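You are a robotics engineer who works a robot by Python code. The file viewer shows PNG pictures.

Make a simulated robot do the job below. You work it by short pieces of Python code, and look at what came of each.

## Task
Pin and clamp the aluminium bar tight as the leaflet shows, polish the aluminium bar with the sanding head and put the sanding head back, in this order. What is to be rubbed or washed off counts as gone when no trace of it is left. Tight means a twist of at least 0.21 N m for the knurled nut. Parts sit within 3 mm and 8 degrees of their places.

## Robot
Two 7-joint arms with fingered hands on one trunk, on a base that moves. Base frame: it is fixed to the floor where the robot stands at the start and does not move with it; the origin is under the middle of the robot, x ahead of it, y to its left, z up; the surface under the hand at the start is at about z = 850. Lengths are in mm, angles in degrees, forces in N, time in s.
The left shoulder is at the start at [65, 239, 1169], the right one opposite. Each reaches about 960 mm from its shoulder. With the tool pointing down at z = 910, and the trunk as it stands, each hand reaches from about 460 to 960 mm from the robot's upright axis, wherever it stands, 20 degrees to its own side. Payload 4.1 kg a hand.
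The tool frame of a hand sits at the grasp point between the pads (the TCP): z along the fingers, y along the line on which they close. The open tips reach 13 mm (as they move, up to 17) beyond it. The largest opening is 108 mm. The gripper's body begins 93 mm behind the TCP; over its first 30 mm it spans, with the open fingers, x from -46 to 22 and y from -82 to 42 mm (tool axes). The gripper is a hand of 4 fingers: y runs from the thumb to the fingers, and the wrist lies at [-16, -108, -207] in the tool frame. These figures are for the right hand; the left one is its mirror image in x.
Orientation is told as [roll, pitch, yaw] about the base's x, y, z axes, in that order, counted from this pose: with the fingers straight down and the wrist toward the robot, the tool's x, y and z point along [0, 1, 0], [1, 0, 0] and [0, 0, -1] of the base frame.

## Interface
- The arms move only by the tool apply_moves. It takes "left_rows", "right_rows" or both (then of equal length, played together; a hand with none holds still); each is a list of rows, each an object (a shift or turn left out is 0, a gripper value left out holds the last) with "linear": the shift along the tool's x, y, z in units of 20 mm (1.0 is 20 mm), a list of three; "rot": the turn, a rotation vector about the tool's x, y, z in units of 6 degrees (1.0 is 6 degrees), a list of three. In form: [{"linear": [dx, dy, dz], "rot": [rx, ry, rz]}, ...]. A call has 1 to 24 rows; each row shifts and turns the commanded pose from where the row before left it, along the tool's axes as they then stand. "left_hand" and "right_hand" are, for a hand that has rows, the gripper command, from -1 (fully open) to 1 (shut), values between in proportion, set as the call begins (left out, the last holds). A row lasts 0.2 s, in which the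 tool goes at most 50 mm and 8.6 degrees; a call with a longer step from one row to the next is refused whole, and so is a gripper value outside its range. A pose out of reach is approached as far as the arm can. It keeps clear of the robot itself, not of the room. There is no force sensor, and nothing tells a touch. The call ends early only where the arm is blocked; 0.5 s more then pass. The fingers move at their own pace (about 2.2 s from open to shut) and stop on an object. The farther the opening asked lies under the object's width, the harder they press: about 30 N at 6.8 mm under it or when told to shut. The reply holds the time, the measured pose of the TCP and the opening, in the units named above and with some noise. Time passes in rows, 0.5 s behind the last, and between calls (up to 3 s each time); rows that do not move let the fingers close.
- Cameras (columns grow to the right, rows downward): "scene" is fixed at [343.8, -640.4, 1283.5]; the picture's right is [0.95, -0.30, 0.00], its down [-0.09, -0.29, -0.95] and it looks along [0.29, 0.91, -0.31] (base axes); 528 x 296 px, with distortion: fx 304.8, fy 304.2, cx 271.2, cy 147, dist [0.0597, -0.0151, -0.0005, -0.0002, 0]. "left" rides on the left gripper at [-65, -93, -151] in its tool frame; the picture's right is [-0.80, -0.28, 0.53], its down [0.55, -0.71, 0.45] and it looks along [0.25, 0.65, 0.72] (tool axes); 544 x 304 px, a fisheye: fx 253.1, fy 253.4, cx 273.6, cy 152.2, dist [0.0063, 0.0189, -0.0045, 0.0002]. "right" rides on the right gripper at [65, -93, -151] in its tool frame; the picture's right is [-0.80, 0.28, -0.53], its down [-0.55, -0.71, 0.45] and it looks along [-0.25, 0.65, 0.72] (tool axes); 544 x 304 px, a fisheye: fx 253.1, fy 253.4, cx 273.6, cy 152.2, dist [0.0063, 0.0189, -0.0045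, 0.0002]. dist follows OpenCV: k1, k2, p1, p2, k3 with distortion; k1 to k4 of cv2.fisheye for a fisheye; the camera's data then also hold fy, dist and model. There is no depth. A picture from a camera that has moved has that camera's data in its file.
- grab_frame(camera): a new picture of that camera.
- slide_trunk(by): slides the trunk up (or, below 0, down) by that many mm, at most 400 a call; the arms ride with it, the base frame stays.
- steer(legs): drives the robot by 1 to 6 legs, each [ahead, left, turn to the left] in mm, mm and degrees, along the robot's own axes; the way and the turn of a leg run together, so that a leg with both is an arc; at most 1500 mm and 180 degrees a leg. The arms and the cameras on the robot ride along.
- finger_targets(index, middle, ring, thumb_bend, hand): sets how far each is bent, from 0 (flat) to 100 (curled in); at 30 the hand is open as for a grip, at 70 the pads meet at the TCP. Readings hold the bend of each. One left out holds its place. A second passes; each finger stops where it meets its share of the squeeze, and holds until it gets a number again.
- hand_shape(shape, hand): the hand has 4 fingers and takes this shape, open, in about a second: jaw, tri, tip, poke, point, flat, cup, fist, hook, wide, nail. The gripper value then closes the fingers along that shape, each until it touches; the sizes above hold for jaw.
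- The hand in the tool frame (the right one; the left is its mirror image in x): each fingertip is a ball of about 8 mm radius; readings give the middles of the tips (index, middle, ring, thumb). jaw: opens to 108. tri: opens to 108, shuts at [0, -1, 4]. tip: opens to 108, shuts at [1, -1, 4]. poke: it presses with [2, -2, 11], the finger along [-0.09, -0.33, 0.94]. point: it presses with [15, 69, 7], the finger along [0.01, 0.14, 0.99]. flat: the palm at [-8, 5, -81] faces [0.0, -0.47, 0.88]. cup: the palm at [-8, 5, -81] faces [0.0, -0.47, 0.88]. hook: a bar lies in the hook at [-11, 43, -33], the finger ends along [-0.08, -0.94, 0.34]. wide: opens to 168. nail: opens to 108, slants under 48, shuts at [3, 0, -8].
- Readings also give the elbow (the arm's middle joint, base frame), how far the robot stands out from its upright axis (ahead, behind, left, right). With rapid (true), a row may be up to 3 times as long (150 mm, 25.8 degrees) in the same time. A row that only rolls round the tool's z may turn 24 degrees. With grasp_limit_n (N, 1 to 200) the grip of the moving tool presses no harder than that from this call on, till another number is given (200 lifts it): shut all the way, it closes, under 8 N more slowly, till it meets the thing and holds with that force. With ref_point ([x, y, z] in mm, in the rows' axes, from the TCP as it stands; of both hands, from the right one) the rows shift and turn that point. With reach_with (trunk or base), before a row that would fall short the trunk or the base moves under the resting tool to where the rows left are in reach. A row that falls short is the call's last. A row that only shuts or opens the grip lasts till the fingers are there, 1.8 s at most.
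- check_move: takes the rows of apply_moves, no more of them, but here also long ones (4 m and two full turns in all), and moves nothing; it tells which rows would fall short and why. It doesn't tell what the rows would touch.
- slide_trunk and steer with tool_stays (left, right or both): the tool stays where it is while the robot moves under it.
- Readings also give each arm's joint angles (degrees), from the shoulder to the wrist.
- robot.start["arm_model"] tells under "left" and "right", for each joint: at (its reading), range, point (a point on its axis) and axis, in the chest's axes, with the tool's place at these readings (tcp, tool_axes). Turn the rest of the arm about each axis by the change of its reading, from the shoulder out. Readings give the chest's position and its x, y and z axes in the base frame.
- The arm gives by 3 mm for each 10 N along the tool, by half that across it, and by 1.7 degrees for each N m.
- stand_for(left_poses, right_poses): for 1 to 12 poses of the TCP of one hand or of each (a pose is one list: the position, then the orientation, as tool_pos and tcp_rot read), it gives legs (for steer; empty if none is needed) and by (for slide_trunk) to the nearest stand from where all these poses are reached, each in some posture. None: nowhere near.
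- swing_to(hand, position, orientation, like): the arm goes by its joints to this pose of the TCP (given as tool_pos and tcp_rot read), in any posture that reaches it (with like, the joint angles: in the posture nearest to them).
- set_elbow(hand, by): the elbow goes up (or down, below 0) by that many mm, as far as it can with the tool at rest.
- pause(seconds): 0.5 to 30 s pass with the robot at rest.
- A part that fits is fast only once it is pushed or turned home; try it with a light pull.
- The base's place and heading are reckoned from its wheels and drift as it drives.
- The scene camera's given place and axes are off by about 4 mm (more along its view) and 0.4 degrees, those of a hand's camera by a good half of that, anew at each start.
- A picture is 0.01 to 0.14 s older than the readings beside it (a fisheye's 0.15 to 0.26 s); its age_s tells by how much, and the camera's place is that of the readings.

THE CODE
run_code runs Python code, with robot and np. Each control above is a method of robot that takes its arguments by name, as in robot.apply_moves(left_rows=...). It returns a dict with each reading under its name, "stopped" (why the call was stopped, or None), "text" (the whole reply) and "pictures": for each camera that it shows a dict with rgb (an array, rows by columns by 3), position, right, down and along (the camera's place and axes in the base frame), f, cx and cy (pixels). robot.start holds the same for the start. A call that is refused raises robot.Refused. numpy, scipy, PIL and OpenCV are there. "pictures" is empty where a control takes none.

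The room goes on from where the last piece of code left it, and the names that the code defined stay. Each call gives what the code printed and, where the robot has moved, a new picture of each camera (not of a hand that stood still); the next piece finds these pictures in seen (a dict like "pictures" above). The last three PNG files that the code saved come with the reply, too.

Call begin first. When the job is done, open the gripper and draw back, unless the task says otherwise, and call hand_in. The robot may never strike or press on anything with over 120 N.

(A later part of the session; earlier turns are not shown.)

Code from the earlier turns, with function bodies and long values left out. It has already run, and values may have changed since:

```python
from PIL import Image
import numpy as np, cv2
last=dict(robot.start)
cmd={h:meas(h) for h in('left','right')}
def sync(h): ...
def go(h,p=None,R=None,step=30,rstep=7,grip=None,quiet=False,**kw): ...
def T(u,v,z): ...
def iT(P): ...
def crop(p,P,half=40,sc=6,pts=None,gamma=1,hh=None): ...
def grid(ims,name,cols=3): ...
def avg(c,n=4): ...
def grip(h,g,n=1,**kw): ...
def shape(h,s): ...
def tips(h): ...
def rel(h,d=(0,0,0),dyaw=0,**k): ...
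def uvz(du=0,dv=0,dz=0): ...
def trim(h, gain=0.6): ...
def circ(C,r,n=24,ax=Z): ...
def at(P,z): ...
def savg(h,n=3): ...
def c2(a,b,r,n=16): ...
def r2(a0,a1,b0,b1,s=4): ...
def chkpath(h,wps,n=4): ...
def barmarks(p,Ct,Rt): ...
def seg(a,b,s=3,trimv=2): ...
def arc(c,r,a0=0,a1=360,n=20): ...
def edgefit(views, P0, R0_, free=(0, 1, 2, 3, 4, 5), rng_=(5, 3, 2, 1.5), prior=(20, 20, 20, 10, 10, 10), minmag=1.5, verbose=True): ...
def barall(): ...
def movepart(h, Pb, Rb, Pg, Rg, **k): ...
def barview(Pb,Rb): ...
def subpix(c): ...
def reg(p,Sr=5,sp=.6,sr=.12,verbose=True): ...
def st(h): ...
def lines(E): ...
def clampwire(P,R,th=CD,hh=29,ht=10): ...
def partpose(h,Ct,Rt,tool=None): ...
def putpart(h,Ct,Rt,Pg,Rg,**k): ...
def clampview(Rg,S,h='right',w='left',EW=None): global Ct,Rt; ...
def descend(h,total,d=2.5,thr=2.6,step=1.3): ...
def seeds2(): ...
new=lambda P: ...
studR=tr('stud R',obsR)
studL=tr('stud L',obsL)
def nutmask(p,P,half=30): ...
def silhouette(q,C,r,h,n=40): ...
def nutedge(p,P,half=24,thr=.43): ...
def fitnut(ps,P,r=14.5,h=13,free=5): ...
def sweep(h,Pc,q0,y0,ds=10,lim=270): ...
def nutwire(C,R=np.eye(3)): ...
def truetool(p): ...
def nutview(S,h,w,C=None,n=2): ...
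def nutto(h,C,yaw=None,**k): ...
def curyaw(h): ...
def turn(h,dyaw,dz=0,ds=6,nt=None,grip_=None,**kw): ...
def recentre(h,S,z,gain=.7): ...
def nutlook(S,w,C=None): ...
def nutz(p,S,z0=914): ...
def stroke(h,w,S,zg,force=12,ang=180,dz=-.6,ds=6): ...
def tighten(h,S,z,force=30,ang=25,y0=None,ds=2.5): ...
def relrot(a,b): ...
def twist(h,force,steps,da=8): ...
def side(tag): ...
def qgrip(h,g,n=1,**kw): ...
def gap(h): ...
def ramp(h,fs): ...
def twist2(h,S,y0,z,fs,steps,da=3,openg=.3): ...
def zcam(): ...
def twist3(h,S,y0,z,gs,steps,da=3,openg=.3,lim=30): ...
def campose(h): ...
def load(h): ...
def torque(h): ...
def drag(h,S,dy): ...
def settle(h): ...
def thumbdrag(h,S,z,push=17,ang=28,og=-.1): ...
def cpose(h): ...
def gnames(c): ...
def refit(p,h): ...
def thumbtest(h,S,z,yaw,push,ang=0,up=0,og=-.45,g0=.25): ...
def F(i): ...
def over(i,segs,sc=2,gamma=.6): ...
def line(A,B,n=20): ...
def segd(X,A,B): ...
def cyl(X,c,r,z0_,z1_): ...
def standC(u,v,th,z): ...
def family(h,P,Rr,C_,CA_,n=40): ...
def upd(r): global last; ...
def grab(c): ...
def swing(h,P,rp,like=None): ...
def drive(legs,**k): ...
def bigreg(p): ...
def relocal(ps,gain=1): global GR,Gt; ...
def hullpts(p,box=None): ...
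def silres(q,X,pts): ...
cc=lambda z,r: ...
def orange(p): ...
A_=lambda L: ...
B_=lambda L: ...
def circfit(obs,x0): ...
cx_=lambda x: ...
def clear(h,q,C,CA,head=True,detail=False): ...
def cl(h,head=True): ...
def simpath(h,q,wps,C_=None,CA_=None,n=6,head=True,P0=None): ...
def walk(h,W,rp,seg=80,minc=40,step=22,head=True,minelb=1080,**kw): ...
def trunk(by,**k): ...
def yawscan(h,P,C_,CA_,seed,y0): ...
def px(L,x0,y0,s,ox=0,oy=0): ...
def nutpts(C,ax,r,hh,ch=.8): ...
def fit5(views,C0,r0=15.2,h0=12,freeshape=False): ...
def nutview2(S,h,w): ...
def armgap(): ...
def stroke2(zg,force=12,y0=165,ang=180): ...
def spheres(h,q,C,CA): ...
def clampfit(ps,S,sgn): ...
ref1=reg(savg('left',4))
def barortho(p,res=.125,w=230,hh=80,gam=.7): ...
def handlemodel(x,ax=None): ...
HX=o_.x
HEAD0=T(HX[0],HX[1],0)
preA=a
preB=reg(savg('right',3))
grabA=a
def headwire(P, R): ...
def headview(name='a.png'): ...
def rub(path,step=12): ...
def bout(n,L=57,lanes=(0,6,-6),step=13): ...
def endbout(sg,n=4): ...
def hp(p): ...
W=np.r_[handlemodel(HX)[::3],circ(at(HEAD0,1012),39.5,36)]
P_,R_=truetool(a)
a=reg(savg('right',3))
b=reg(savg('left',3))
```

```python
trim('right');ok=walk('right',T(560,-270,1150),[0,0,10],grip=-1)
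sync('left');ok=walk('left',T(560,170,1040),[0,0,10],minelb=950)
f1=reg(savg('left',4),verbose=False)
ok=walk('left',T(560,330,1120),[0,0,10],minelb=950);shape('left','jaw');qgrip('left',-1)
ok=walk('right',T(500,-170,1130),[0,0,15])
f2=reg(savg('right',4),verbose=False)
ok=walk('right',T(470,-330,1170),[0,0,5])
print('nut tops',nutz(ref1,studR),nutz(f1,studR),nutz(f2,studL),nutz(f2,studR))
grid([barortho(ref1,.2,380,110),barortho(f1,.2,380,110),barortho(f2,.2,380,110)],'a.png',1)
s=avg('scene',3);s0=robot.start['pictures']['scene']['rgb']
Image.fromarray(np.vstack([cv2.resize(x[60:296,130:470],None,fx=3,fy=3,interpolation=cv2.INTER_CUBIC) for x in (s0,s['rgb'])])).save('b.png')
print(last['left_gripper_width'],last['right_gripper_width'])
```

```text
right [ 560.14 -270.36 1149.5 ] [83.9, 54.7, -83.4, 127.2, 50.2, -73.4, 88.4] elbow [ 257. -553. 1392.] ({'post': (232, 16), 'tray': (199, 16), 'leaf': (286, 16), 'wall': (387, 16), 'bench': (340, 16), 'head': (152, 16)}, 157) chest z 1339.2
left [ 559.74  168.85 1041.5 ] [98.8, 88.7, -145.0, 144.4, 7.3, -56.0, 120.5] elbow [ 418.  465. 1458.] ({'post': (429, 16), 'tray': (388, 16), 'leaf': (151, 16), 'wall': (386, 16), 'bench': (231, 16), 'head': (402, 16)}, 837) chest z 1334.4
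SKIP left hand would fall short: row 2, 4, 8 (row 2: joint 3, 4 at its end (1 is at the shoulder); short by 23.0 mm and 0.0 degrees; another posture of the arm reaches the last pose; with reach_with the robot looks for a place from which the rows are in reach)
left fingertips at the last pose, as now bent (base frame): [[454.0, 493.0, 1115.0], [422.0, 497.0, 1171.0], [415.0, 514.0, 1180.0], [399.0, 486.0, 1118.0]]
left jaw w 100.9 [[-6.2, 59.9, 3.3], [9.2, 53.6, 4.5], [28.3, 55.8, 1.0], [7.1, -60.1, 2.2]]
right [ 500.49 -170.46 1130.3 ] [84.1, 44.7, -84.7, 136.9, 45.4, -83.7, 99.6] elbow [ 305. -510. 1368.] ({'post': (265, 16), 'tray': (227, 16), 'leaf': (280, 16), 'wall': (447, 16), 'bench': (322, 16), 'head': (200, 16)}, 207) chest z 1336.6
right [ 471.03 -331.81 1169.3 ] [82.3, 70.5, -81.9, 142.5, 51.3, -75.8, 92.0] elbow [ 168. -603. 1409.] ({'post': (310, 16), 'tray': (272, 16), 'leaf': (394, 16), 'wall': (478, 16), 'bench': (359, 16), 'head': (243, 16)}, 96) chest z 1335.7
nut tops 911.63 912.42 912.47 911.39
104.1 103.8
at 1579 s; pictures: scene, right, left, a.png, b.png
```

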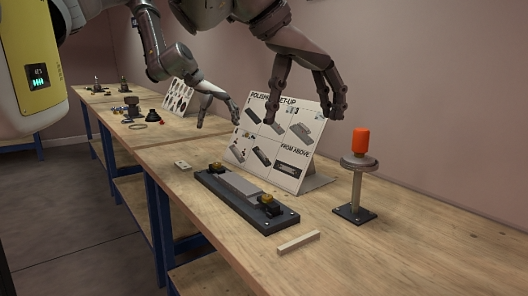

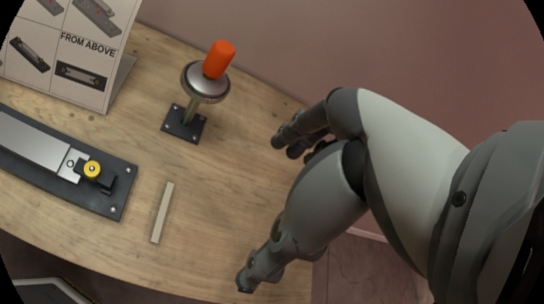

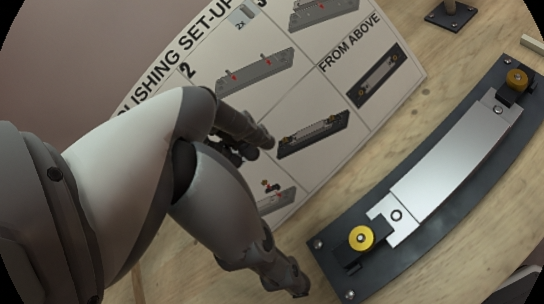

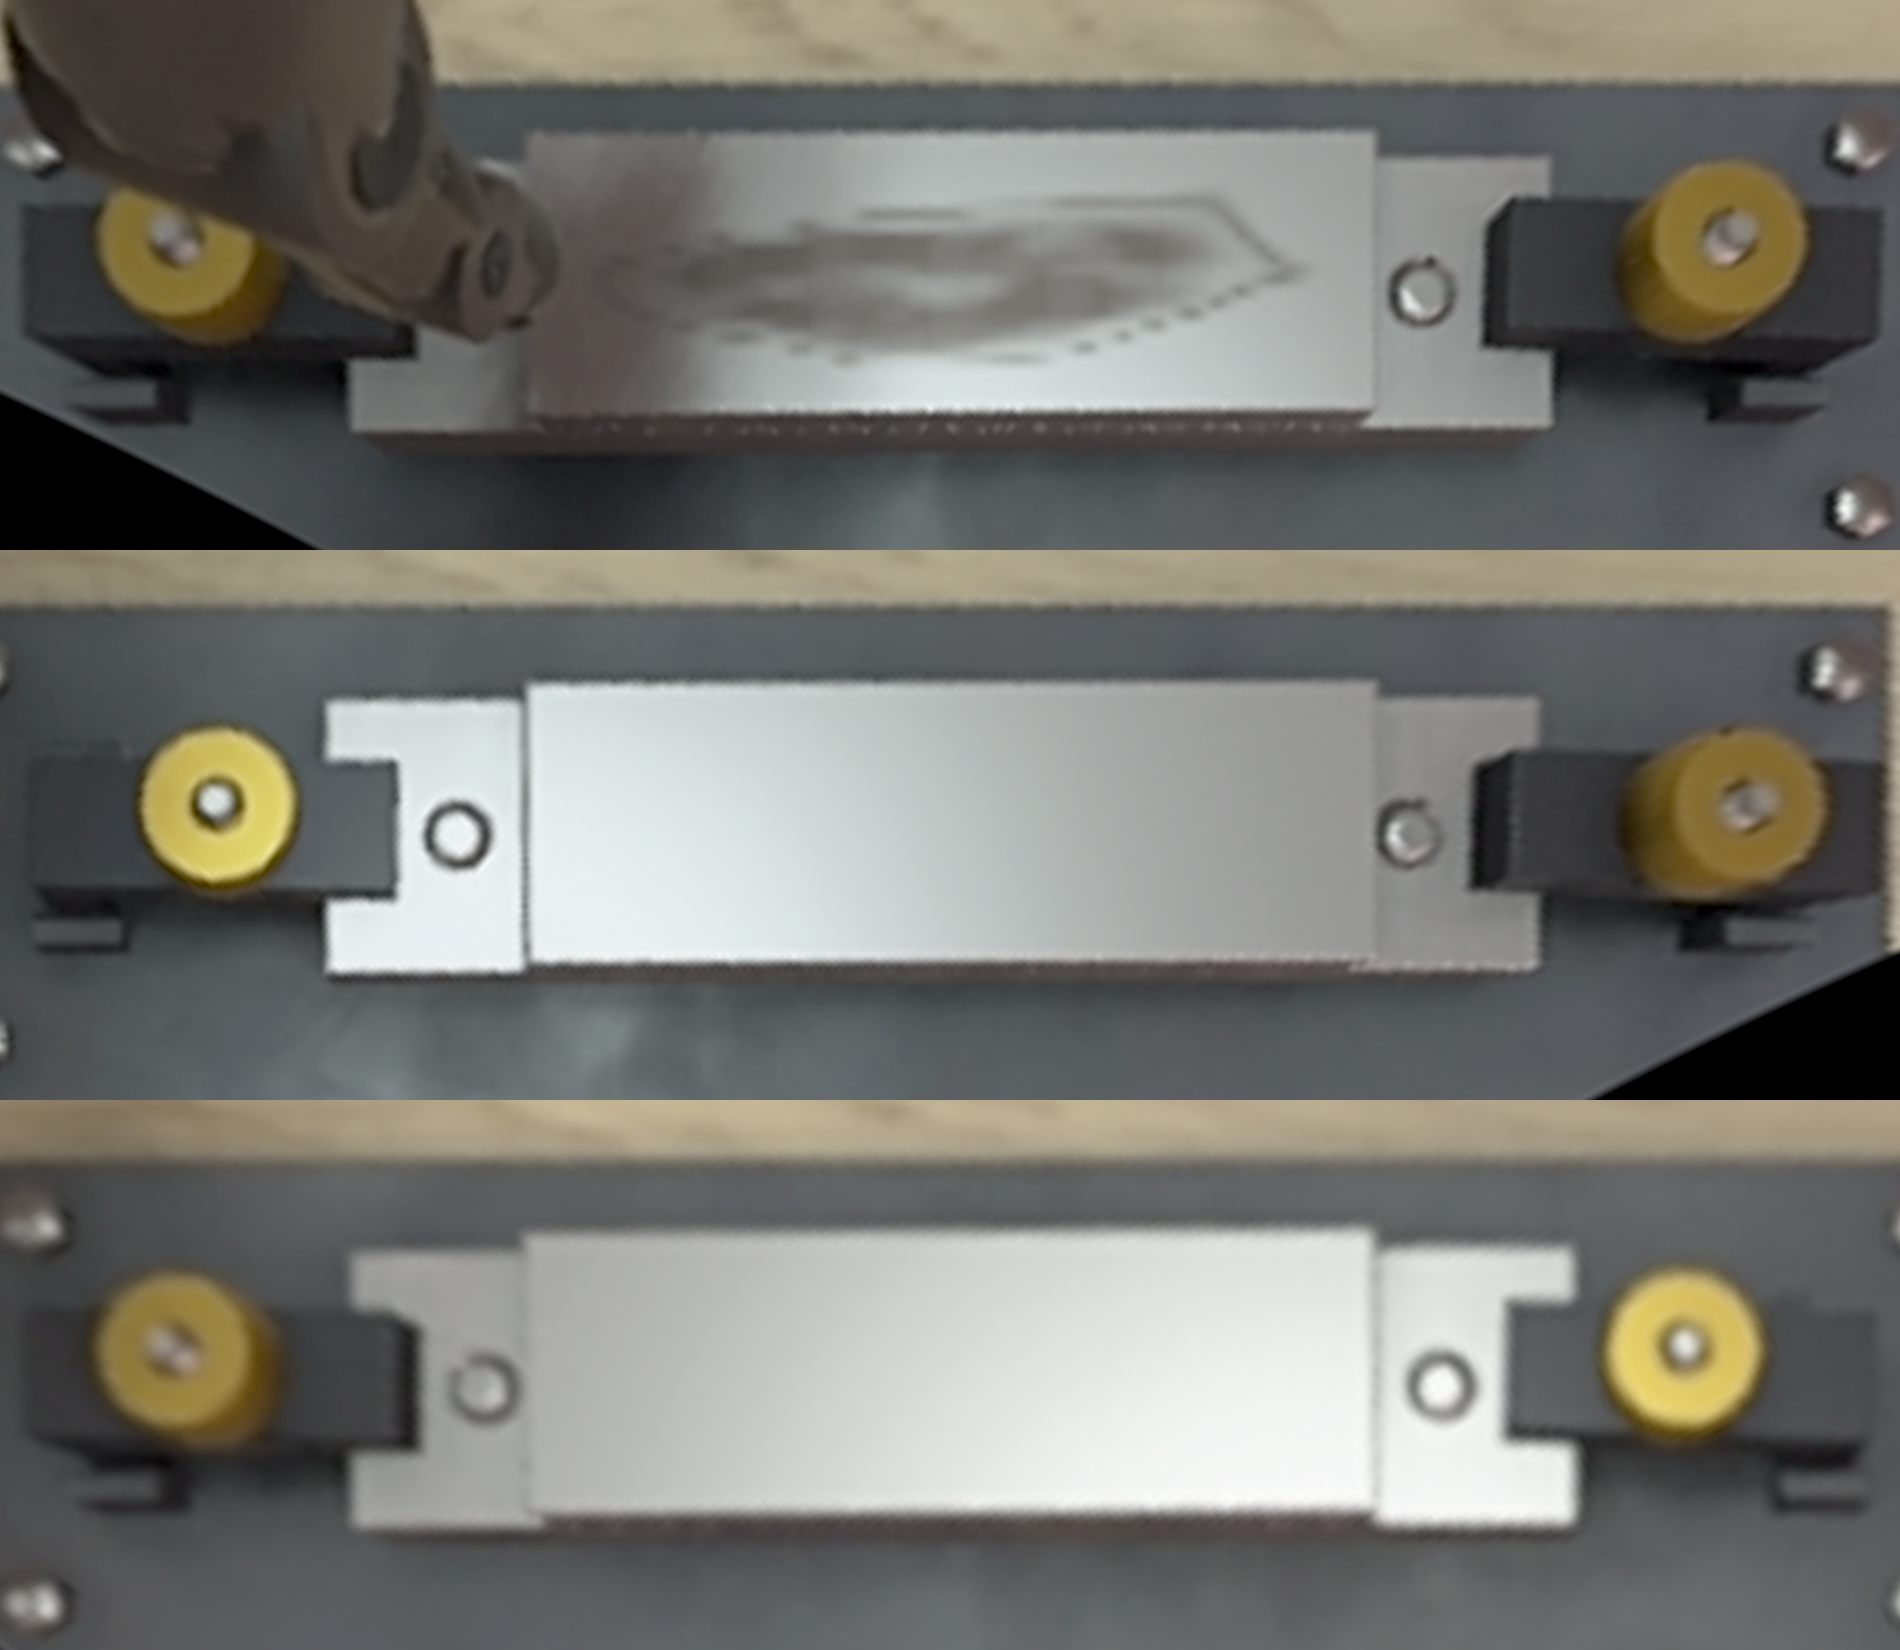

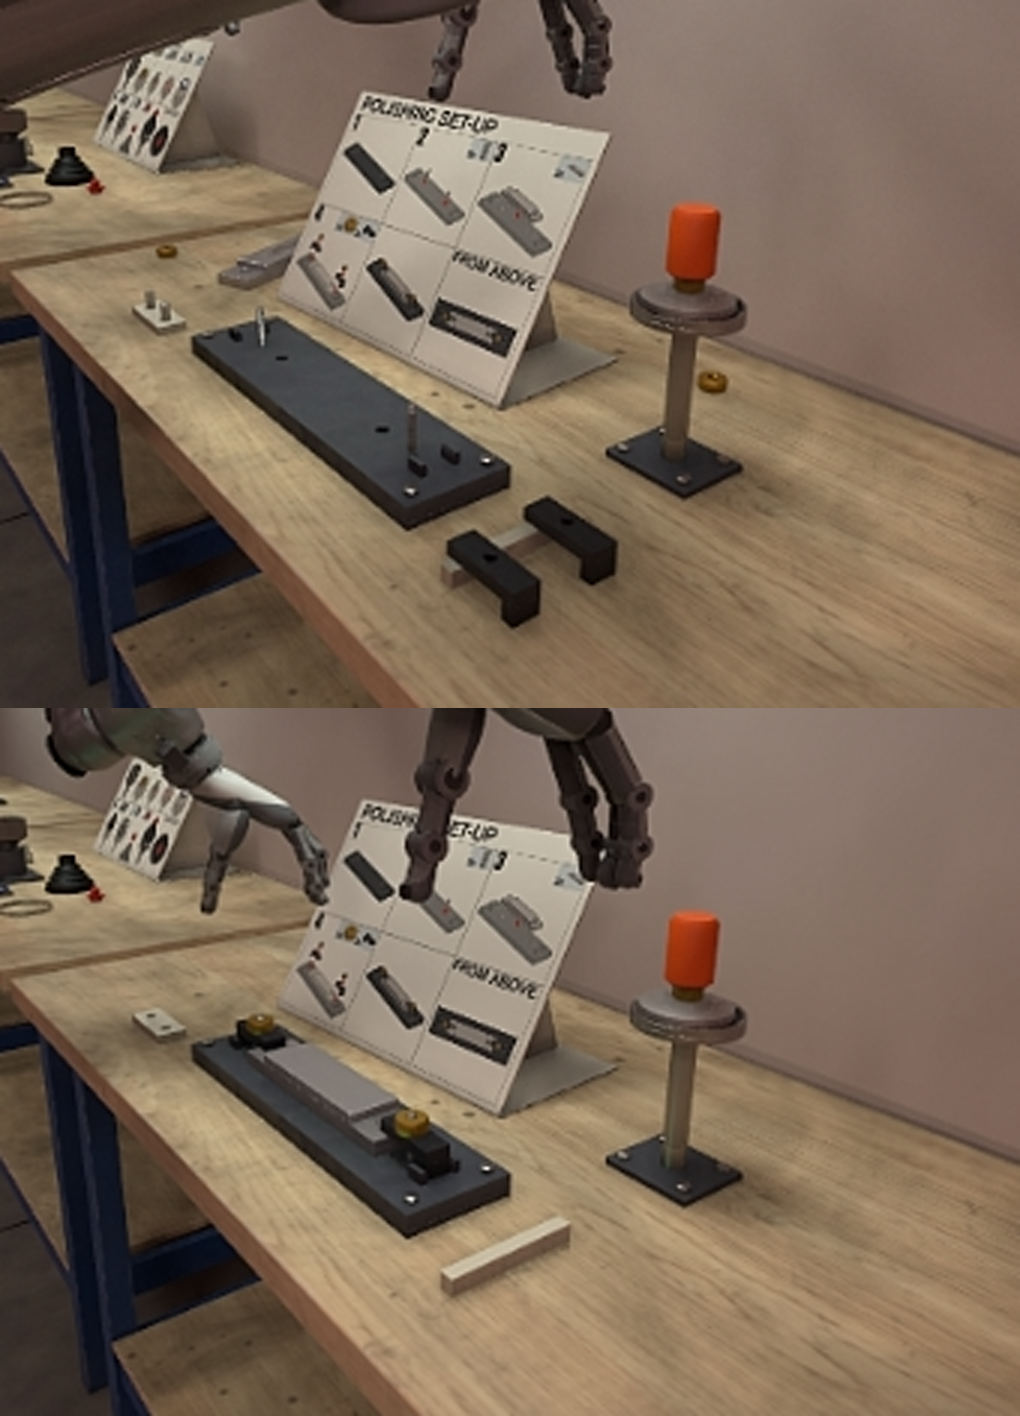

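```python
trunk(80)
upd(robot.set_elbow(hand='left',by=-160));trim('left');cl('left')
ok=walk('left',T(530,420,1160),[0,0,20],minelb=1000)
upd(robot.pause(seconds=2));cl('left');cl('right');print(last['left_gripper_width'],last['right_gripper_width'])
```

```text
left [ 558.89  169.46 1119.9 ] [99.1, 88.2, -145.5, 144.2, 7.3, -56.0, 120.8] elbow [ 422.  465. 1540.] ({'post': (455, 16), 'tray': (414, 16), 'leaf': (187, 16), 'wall': (386, 16), 'bench': (311, 16), 'head': (414, 16)}, 848) chest z 1415.2
SKIP left hand would fall short: row 2 (row 2: joint 3, 4 at its end (1 is at the shoulder); short by 32.0 mm and 1.0 degrees; another posture of the arm reaches the last pose; with reach_with the robot looks for a place from which the rows are in reach)
left fingertips at the last pose, as now bent (base frame): [[430.0, 578.0, 1155.0], [425.0, 595.0, 1155.0], [419.0, 611.0, 1158.0], [310.0, 551.0, 1157.0]]
left [ 558.99  169.42 1120.  ] [99.1, 88.2, -145.5, 144.2, 7.4, -56.0, 120.8] elbow [ 422.  465. 1540.] ({'post': (455, 16), 'tray': (414, 16), 'leaf': (187, 16), 'wall': (386, 16), 'bench': (311, 16), 'head': (415, 16)}, 848) chest z 1415.2
right [ 471.25 -331.14 1248.8 ] [82.3, 70.5, -81.6, 142.6, 51.5, -76.1, 92.0] elbow [ 165. -603. 1488.] ({'post': (372, 16), 'tray': (337, 16), 'leaf': (428, 16), 'wall': (479, 16), 'bench': (440, 16), 'head': (295, 16)}, 159) chest z 1415.2
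104.1 103.8
at 1583 s; pictures: scene, right, left
```

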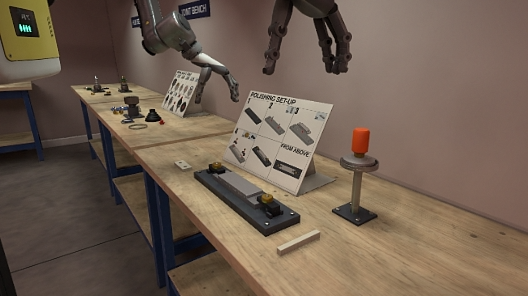

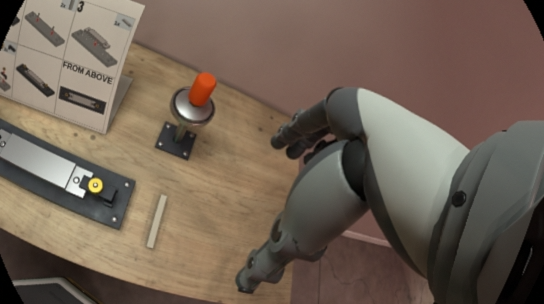

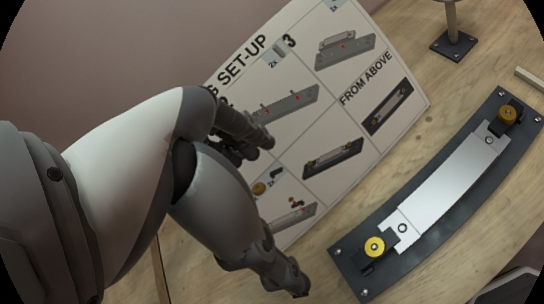

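Request:
hand_in()

```text
Handed in.
```

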